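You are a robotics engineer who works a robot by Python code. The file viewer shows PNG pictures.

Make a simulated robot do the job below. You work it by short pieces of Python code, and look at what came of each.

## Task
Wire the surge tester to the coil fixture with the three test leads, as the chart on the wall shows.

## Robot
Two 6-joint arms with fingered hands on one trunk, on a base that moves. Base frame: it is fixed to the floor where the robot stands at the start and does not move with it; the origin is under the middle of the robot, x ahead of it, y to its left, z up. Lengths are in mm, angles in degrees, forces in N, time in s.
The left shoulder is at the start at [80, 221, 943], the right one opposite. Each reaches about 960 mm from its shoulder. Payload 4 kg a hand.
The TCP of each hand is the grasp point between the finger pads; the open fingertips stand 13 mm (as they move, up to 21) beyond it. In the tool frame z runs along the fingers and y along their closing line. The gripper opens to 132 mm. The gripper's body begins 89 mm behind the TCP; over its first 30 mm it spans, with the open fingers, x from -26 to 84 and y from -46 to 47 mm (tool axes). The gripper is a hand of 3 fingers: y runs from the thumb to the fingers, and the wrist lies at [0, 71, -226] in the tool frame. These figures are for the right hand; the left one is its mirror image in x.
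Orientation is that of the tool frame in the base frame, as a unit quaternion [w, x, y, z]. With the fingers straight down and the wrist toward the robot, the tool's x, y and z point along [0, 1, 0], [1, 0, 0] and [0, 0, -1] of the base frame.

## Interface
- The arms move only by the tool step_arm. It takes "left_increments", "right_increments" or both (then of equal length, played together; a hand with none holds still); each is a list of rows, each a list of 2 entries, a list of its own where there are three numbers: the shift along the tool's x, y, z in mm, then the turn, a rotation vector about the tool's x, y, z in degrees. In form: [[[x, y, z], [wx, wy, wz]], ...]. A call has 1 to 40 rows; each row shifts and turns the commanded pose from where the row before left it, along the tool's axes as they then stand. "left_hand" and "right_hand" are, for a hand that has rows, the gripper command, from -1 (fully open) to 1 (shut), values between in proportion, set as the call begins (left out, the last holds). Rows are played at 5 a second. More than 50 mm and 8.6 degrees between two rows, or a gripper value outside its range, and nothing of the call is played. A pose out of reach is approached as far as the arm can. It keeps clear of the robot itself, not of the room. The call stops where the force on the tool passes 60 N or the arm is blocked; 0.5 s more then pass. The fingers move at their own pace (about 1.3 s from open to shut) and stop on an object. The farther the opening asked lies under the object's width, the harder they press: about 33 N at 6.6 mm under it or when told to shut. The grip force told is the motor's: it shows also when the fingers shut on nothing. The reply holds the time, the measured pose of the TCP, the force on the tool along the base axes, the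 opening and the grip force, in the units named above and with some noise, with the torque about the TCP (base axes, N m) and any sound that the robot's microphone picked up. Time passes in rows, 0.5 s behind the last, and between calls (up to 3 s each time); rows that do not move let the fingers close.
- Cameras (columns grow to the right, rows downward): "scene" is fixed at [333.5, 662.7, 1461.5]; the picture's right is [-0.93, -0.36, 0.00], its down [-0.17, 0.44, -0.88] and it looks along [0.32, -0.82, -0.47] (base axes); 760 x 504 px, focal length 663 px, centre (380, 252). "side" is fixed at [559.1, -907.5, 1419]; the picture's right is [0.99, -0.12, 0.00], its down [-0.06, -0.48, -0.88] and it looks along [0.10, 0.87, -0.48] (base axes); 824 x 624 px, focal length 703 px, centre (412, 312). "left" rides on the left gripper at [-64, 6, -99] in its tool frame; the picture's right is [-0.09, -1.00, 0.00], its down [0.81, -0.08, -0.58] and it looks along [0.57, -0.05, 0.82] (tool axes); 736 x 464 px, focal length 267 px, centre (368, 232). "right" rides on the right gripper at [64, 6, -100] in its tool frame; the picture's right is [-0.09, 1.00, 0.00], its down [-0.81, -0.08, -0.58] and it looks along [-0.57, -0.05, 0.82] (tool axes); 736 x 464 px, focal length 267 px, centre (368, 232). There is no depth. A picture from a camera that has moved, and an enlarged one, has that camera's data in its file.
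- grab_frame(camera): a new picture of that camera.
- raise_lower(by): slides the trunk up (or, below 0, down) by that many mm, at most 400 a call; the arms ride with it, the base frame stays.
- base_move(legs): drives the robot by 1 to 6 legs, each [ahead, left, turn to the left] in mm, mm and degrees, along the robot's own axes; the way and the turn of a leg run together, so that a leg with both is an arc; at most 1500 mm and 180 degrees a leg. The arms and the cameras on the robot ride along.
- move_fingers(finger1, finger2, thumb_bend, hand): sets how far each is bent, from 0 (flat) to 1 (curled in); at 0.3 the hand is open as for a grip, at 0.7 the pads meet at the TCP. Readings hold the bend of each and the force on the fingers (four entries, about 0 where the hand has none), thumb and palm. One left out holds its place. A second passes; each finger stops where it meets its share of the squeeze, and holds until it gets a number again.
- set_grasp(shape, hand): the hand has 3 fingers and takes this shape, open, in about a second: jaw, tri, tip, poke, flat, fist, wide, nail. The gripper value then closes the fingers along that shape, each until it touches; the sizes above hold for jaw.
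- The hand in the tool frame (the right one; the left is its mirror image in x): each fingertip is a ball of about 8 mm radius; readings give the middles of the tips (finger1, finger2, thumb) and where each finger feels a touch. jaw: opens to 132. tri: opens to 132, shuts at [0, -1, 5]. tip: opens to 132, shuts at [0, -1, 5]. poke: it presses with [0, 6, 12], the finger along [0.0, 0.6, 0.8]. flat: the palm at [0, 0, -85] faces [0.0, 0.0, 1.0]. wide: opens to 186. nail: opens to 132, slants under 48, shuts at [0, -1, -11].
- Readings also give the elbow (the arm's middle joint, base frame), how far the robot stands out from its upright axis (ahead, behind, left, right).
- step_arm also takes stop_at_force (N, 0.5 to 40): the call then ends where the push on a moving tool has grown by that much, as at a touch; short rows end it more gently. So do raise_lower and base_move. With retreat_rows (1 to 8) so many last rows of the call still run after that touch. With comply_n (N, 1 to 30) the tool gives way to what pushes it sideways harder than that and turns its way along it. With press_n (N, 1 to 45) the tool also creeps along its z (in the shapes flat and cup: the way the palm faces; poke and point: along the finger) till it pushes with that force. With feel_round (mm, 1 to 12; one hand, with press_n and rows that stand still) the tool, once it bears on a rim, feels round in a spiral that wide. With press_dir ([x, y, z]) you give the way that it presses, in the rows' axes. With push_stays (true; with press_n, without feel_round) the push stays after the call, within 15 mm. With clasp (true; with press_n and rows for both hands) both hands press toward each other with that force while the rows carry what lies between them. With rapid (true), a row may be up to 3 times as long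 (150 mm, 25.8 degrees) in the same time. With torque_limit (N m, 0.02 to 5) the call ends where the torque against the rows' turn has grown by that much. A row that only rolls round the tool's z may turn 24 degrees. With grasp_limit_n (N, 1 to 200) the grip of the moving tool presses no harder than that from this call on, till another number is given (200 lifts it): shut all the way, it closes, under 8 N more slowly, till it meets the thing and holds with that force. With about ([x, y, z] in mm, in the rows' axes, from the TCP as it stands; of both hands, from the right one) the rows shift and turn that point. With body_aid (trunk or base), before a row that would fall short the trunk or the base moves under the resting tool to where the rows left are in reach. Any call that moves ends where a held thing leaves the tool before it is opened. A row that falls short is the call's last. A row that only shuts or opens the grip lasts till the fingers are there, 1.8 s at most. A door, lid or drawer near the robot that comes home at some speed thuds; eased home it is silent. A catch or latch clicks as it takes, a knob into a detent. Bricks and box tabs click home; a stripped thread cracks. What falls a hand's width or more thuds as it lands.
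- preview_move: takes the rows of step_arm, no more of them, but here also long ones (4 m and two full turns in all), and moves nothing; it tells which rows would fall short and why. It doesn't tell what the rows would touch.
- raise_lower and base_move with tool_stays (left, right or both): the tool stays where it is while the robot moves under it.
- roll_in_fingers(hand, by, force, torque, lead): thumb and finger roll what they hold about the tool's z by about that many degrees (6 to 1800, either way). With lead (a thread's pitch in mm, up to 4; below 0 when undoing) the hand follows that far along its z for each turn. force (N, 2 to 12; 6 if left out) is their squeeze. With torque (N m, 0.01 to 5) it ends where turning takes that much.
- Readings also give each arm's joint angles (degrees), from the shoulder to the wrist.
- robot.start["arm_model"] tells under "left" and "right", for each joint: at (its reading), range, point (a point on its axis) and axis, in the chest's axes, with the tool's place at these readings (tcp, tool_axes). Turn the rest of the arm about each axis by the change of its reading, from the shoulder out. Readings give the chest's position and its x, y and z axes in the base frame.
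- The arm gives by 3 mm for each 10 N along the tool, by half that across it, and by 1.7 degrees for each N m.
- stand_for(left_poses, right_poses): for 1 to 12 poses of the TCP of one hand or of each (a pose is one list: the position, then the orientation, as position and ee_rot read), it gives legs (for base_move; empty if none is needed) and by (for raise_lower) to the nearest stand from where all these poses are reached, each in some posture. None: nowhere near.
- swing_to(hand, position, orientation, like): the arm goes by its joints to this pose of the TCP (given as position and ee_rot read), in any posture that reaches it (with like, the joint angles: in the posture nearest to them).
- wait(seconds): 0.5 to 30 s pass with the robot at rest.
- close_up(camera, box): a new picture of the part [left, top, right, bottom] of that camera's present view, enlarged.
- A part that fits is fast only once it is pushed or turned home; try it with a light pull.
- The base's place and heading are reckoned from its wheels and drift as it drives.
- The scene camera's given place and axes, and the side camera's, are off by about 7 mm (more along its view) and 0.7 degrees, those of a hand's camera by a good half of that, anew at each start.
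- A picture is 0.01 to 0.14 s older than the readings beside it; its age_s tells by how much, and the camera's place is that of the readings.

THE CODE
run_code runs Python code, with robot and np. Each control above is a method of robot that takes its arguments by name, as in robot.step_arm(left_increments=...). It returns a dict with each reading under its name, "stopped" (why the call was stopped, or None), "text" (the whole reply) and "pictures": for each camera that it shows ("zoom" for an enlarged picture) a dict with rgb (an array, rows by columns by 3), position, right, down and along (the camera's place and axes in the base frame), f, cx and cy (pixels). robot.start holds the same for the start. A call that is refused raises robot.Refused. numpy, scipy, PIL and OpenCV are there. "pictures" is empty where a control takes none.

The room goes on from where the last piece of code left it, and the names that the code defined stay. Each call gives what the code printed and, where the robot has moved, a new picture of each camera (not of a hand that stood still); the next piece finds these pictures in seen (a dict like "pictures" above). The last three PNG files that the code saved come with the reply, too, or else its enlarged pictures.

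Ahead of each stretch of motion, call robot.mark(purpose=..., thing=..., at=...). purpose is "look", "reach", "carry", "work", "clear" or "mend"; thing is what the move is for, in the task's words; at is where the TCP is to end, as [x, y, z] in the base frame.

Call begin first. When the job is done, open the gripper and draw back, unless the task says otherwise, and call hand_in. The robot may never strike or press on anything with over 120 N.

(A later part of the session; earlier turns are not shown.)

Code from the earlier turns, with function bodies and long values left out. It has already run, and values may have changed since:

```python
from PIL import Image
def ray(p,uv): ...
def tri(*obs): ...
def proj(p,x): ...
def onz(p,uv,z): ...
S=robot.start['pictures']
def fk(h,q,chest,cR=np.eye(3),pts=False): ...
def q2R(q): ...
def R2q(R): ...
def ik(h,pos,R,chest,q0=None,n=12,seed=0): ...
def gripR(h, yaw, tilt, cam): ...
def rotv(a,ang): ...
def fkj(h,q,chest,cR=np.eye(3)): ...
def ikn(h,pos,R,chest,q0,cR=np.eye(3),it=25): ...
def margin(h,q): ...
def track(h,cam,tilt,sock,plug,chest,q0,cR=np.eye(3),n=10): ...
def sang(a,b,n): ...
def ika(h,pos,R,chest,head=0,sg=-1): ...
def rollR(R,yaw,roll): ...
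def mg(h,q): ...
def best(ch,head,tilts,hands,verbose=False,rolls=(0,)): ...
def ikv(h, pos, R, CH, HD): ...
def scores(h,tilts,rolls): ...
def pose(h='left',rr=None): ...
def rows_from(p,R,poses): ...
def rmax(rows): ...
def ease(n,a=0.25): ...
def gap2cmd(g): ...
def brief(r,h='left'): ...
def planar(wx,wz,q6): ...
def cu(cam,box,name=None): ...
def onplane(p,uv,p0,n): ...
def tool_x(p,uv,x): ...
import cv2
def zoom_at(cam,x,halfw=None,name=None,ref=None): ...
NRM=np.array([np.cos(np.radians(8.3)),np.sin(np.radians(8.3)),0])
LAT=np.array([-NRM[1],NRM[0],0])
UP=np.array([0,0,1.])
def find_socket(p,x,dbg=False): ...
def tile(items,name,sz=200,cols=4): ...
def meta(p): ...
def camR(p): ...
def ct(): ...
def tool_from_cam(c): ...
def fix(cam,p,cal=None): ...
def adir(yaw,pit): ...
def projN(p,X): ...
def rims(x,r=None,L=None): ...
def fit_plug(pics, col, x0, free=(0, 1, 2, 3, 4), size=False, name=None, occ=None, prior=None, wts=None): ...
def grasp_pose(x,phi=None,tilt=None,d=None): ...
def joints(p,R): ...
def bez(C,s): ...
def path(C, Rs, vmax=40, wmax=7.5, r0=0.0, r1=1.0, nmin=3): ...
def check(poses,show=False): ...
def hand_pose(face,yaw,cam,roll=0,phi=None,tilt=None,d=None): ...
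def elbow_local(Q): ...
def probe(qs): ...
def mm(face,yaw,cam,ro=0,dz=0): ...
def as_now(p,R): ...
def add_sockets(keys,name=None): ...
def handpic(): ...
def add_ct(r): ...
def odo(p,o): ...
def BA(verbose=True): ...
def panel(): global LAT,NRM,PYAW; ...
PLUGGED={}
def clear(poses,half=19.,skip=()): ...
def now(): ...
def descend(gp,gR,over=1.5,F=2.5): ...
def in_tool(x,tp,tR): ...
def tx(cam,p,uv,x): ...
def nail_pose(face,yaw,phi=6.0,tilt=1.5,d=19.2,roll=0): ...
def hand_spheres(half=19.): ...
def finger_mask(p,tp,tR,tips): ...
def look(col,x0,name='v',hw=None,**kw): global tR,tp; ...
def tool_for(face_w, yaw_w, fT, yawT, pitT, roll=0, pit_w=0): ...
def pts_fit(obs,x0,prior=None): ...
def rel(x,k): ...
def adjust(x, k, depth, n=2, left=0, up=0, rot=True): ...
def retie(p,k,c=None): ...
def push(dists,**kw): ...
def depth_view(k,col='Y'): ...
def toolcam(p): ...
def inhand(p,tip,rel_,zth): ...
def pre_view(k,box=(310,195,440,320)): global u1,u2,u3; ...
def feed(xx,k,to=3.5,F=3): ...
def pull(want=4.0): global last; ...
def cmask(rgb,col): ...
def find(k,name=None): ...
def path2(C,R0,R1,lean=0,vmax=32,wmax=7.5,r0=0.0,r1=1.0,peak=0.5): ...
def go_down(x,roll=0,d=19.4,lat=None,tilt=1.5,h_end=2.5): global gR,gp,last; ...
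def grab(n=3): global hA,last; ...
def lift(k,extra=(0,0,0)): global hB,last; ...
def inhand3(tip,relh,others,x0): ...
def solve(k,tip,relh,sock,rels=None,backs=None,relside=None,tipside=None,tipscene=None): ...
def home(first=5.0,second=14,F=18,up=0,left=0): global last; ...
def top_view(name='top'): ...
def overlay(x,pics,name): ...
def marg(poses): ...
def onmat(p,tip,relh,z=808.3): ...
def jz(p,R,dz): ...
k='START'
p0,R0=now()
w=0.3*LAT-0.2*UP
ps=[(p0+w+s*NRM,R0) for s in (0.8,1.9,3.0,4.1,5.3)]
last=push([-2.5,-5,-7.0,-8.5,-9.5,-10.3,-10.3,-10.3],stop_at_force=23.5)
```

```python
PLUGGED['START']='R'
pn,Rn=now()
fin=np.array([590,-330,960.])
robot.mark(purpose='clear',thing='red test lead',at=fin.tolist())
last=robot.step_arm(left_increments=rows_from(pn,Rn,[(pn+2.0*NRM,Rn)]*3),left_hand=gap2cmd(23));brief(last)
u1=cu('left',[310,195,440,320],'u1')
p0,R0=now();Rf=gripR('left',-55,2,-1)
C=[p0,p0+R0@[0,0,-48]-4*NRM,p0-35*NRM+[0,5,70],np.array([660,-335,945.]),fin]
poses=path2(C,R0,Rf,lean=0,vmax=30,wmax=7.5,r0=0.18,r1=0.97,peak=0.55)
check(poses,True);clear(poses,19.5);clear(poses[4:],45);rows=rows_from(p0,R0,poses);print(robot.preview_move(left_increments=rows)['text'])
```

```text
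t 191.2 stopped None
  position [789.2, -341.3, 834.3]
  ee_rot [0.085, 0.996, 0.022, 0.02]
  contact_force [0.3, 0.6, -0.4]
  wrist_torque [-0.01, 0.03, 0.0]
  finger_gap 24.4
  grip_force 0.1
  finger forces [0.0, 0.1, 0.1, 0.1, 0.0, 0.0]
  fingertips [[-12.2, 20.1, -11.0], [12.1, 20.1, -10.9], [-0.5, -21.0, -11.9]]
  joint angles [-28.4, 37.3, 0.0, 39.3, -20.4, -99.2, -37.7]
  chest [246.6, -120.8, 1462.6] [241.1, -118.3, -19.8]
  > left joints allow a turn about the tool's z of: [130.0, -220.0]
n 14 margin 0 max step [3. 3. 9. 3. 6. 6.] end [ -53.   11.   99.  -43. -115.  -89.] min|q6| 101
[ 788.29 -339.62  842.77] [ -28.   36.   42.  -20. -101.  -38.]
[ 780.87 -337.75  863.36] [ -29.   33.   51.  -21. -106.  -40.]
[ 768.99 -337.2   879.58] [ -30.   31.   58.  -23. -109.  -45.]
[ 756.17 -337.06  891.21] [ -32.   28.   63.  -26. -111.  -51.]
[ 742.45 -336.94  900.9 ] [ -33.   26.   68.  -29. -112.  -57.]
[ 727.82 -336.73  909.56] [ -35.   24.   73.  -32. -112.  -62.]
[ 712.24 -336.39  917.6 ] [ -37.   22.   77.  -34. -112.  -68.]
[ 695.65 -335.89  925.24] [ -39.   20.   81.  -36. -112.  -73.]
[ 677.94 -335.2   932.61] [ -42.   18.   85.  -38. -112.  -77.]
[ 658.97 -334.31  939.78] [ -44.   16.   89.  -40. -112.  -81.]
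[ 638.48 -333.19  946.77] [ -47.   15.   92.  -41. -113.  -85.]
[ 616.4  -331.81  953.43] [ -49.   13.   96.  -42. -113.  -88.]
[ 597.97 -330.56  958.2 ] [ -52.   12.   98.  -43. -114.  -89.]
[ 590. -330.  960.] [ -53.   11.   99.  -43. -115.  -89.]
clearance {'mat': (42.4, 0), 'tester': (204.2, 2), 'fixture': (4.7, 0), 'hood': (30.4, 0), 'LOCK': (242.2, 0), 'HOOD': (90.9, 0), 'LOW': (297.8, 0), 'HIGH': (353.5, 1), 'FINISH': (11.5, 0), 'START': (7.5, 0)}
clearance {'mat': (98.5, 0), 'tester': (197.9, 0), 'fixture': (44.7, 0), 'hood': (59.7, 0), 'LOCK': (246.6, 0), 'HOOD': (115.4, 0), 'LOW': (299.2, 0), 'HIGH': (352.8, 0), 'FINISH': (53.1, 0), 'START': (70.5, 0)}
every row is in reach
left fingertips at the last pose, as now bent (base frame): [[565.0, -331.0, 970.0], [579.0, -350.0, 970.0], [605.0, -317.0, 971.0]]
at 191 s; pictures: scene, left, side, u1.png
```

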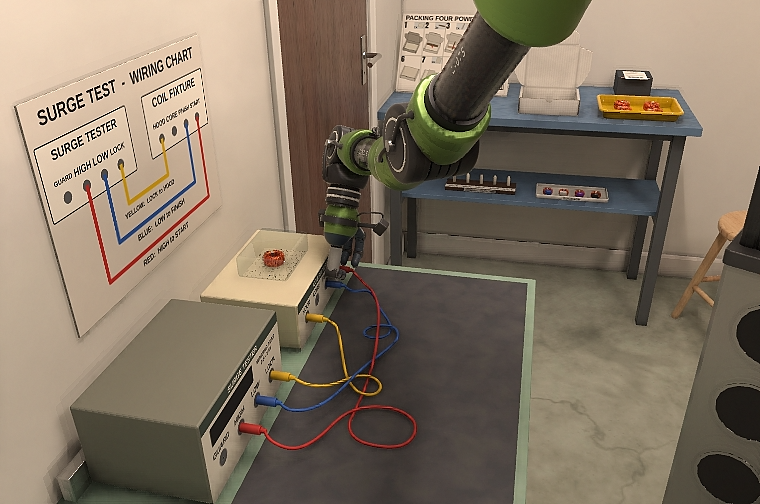

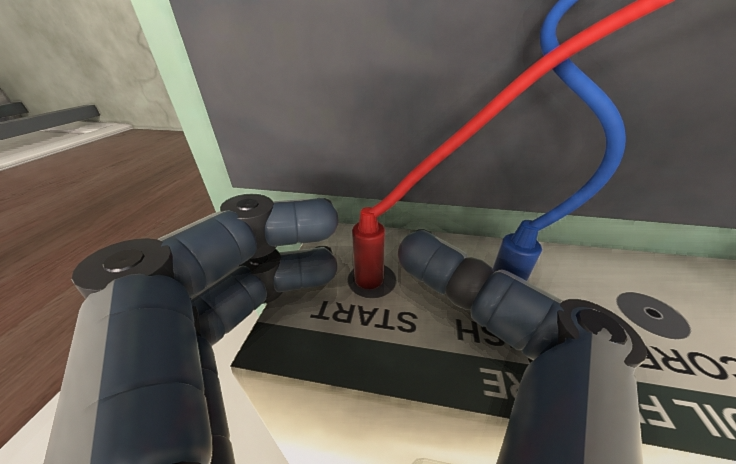

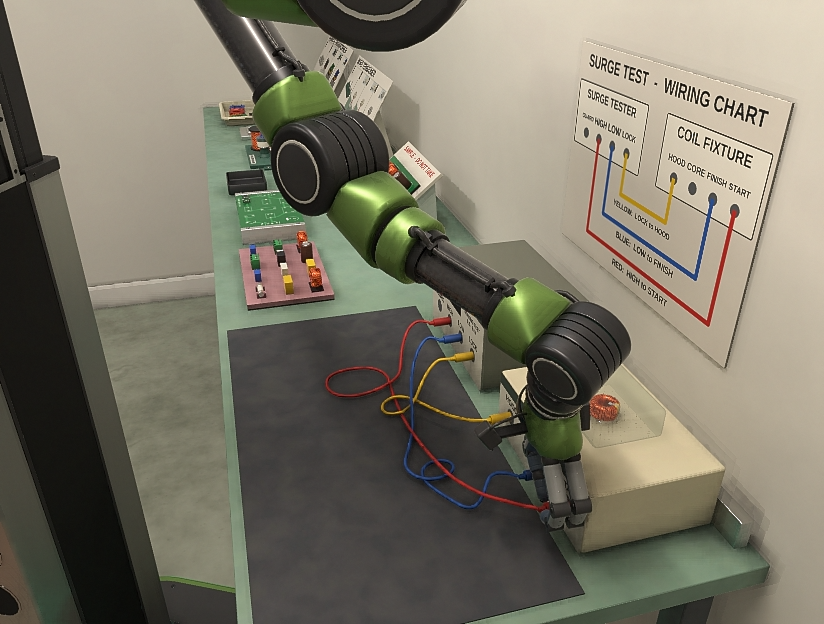

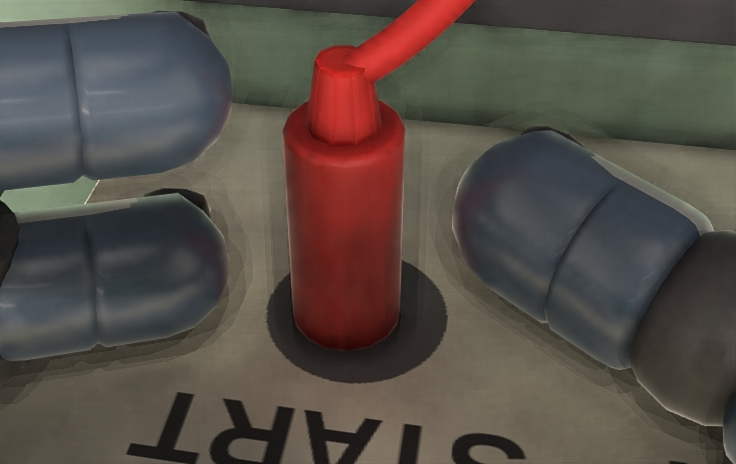

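```python
Rf=gripR('left',-58,14,-1)
poses=path2(C,R0,Rf,lean=-4,vmax=30,wmax=7.5,r0=0.18,r1=0.97,peak=0.5)
check(poses);clear(poses,19.5);clear(poses[3:],45);rows=rows_from(p0,R0,poses);pv=robot.preview_move(left_increments=rows)['text'];print(pv,poses[2][0])
if pv.startswith('every row is in reach') and marg(poses)>2:
    last=robot.step_arm(left_increments=rows[:3]);print(last['stopped'],last['left_position'],last['left_contact_force'])
    last=robot.step_arm(left_increments=rows[3:],left_hand=-1);brief(last)
    z1=cu('side',[395,285,515,385],'z1');z2=cu('side',[470,390,610,530],'z2');z3=cu('scene',[200,250,440,470],'z3')
```

```text
n 15 margin 6 max step [3. 4. 9. 2. 5. 5.] end [ -54.    4.  107.  -44. -106.  -83.] min|q6| 100
clearance {'mat': (41.6, 0), 'tester': (202.9, 3), 'fixture': (4.5, 0), 'hood': (29.9, 0), 'LOCK': (242.2, 0), 'HOOD': (90.7, 0), 'LOW': (297.8, 0), 'HIGH': (353.4, 1), 'FINISH': (10.9, 0), 'START': (7.0, 0)}
clearance {'mat': (82.6, 0), 'tester': (192.9, 0), 'fixture': (29.3, 0), 'hood': (51.4, 0), 'LOCK': (237.1, 0), 'HOOD': (100.9, 0), 'LOW': (290.8, 0), 'HIGH': (345.1, 0), 'FINISH': (35.6, 0), 'START': (57.1, 0)}
every row is in reach
left fingertips at the last pose, as now bent (base frame): [[564.0, -328.0, 967.0], [576.0, -348.0, 973.0], [605.0, -316.0, 971.0]] [ 771.16 -337.25  877.18]
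None [770.0, -336.3, 878.4] [-0.3, 0.1, -0.3]
t 195.0 stopped None
  position [589.1, -328.6, 960.5]
  ee_rot [0.059, 0.867, -0.482, 0.108]
  contact_force [0.2, -0.7, 0.1]
  wrist_torque [0.01, 0.0, -0.01]
  finger_gap 131.3
  grip_force 0.0
  finger forces [0.1, 0.0, 0.0, 0.0, 0.0, 0.0]
  fingertips [[-12.0, 74.2, 4.9], [12.3, 73.7, 5.3], [-0.1, -75.2, 4.6]]
  joint angles [-54.7, 3.8, 0.0, 107.5, -44.3, -105.6, -83.2]
  chest [245.1, -117.4, 1461.9] [241.3, -118.3, -19.8]
  > left joints allow a turn about the tool's z of: [90.0, -10.0]
at 195 s; pictures: scene, left, side, z1.png, z2.png, z3.png
```

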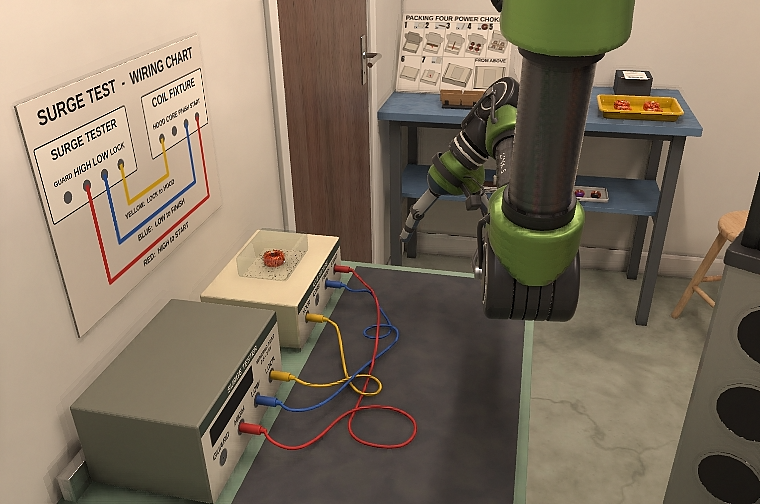

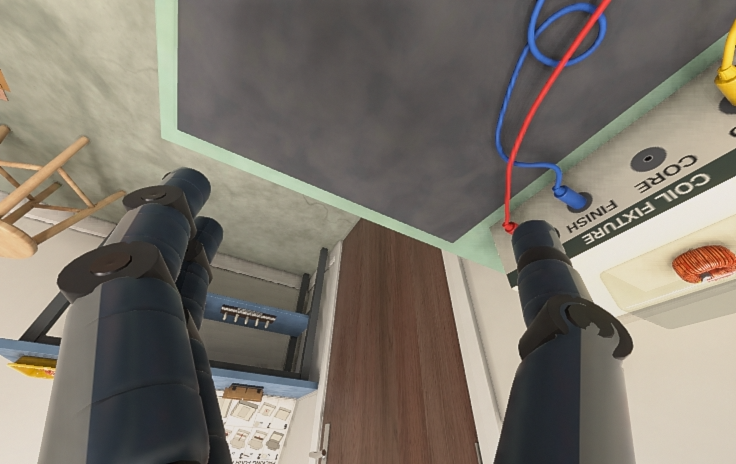

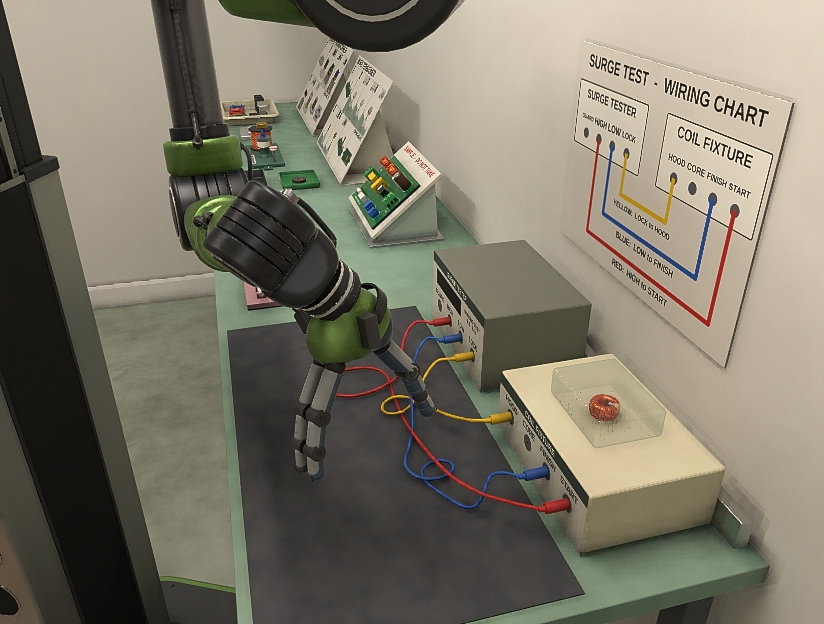

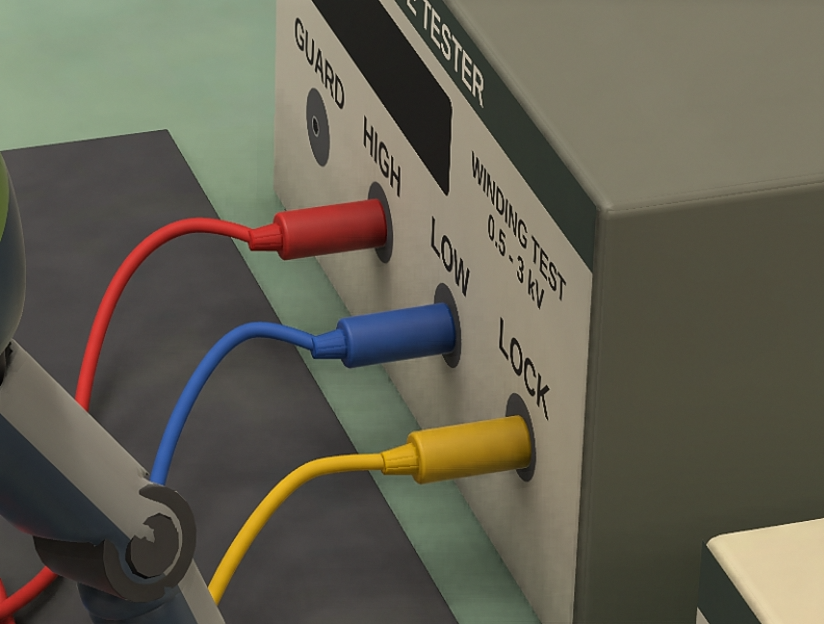

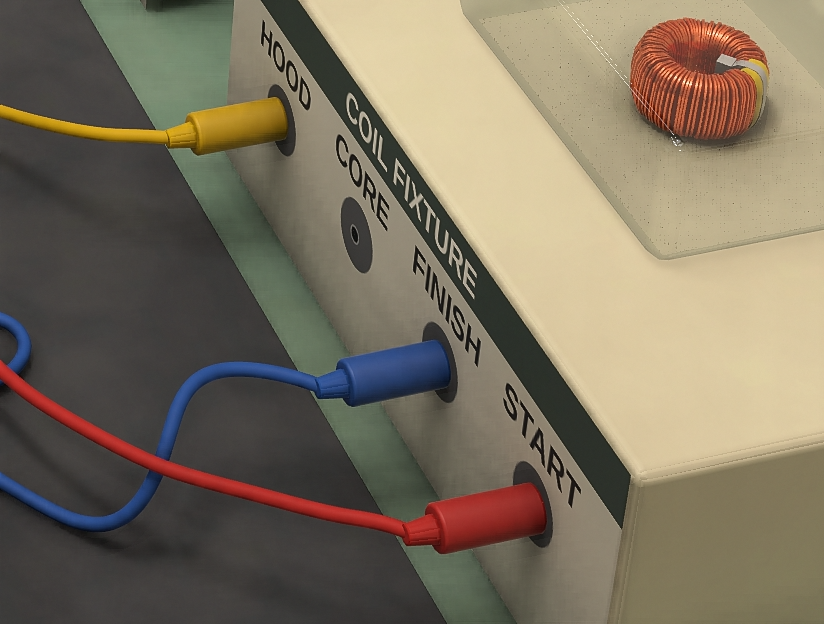

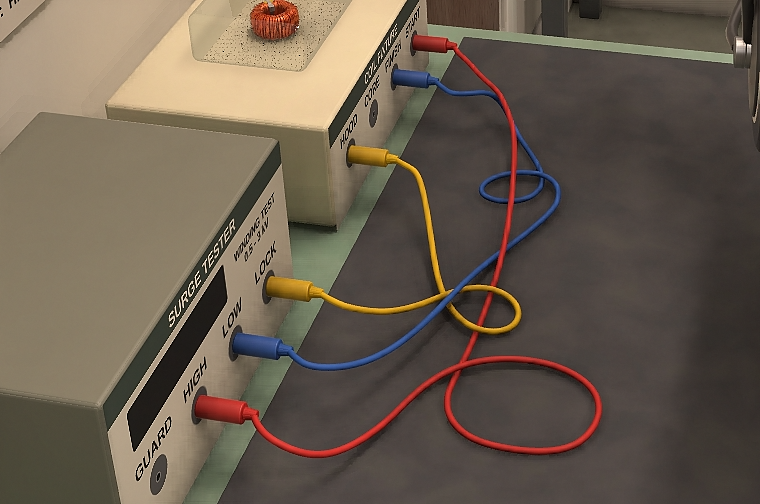

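```python
c=cu('side',[555,30,805,375],'chart')
ims=[]
for cam in ('scene','side'):
    a=S[cam]['rgb'];b=robot.grab_frame(camera=cam)['pictures'][cam]['rgb']
    d=np.abs(cv2.GaussianBlur(a,(0,0),1).astype(int)-cv2.GaussianBlur(b,(0,0),1).astype(int)).max(2)
    Image.fromarray(np.clip(d*4,0,255).astype(np.uint8)).save('d_'+cam+'.png')
```

```text
at 195 s; pictures: chart.png, d_scene.png, d_side.png
```

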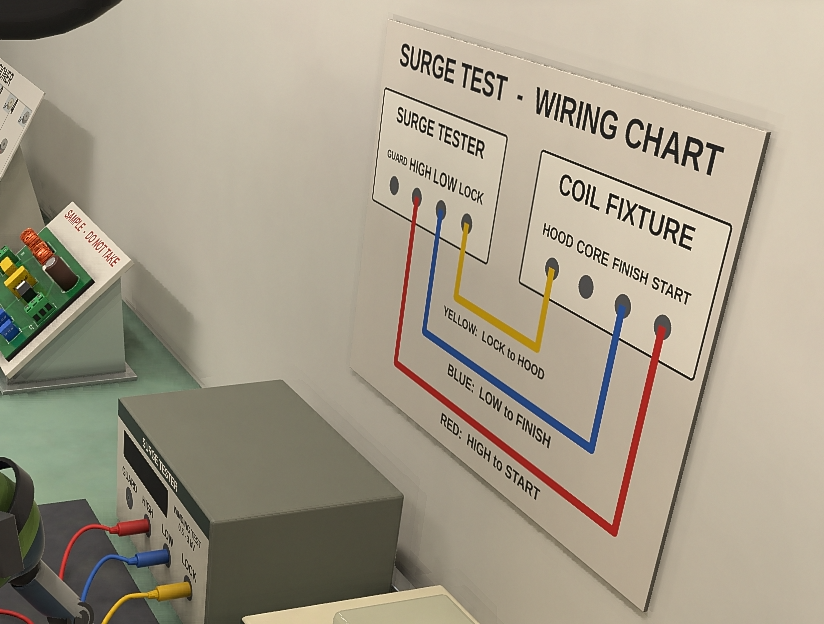

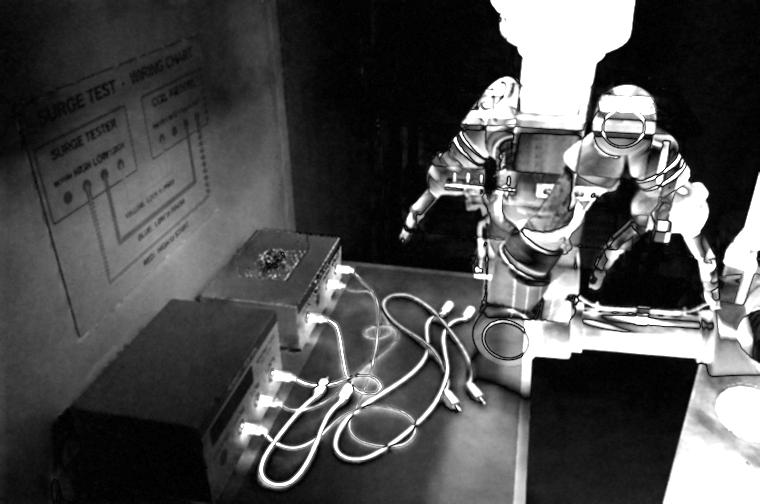

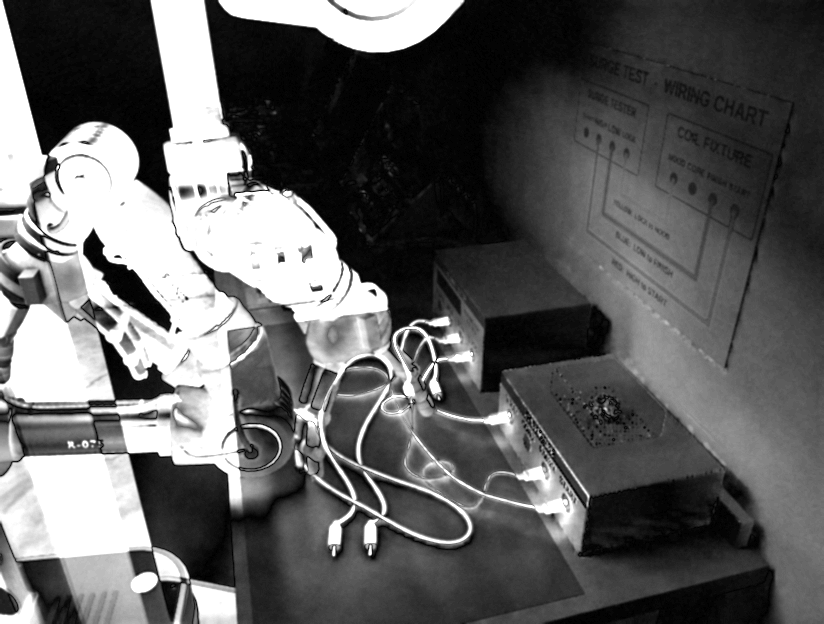

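Request:
hand_in()

```text
Handed in.
```

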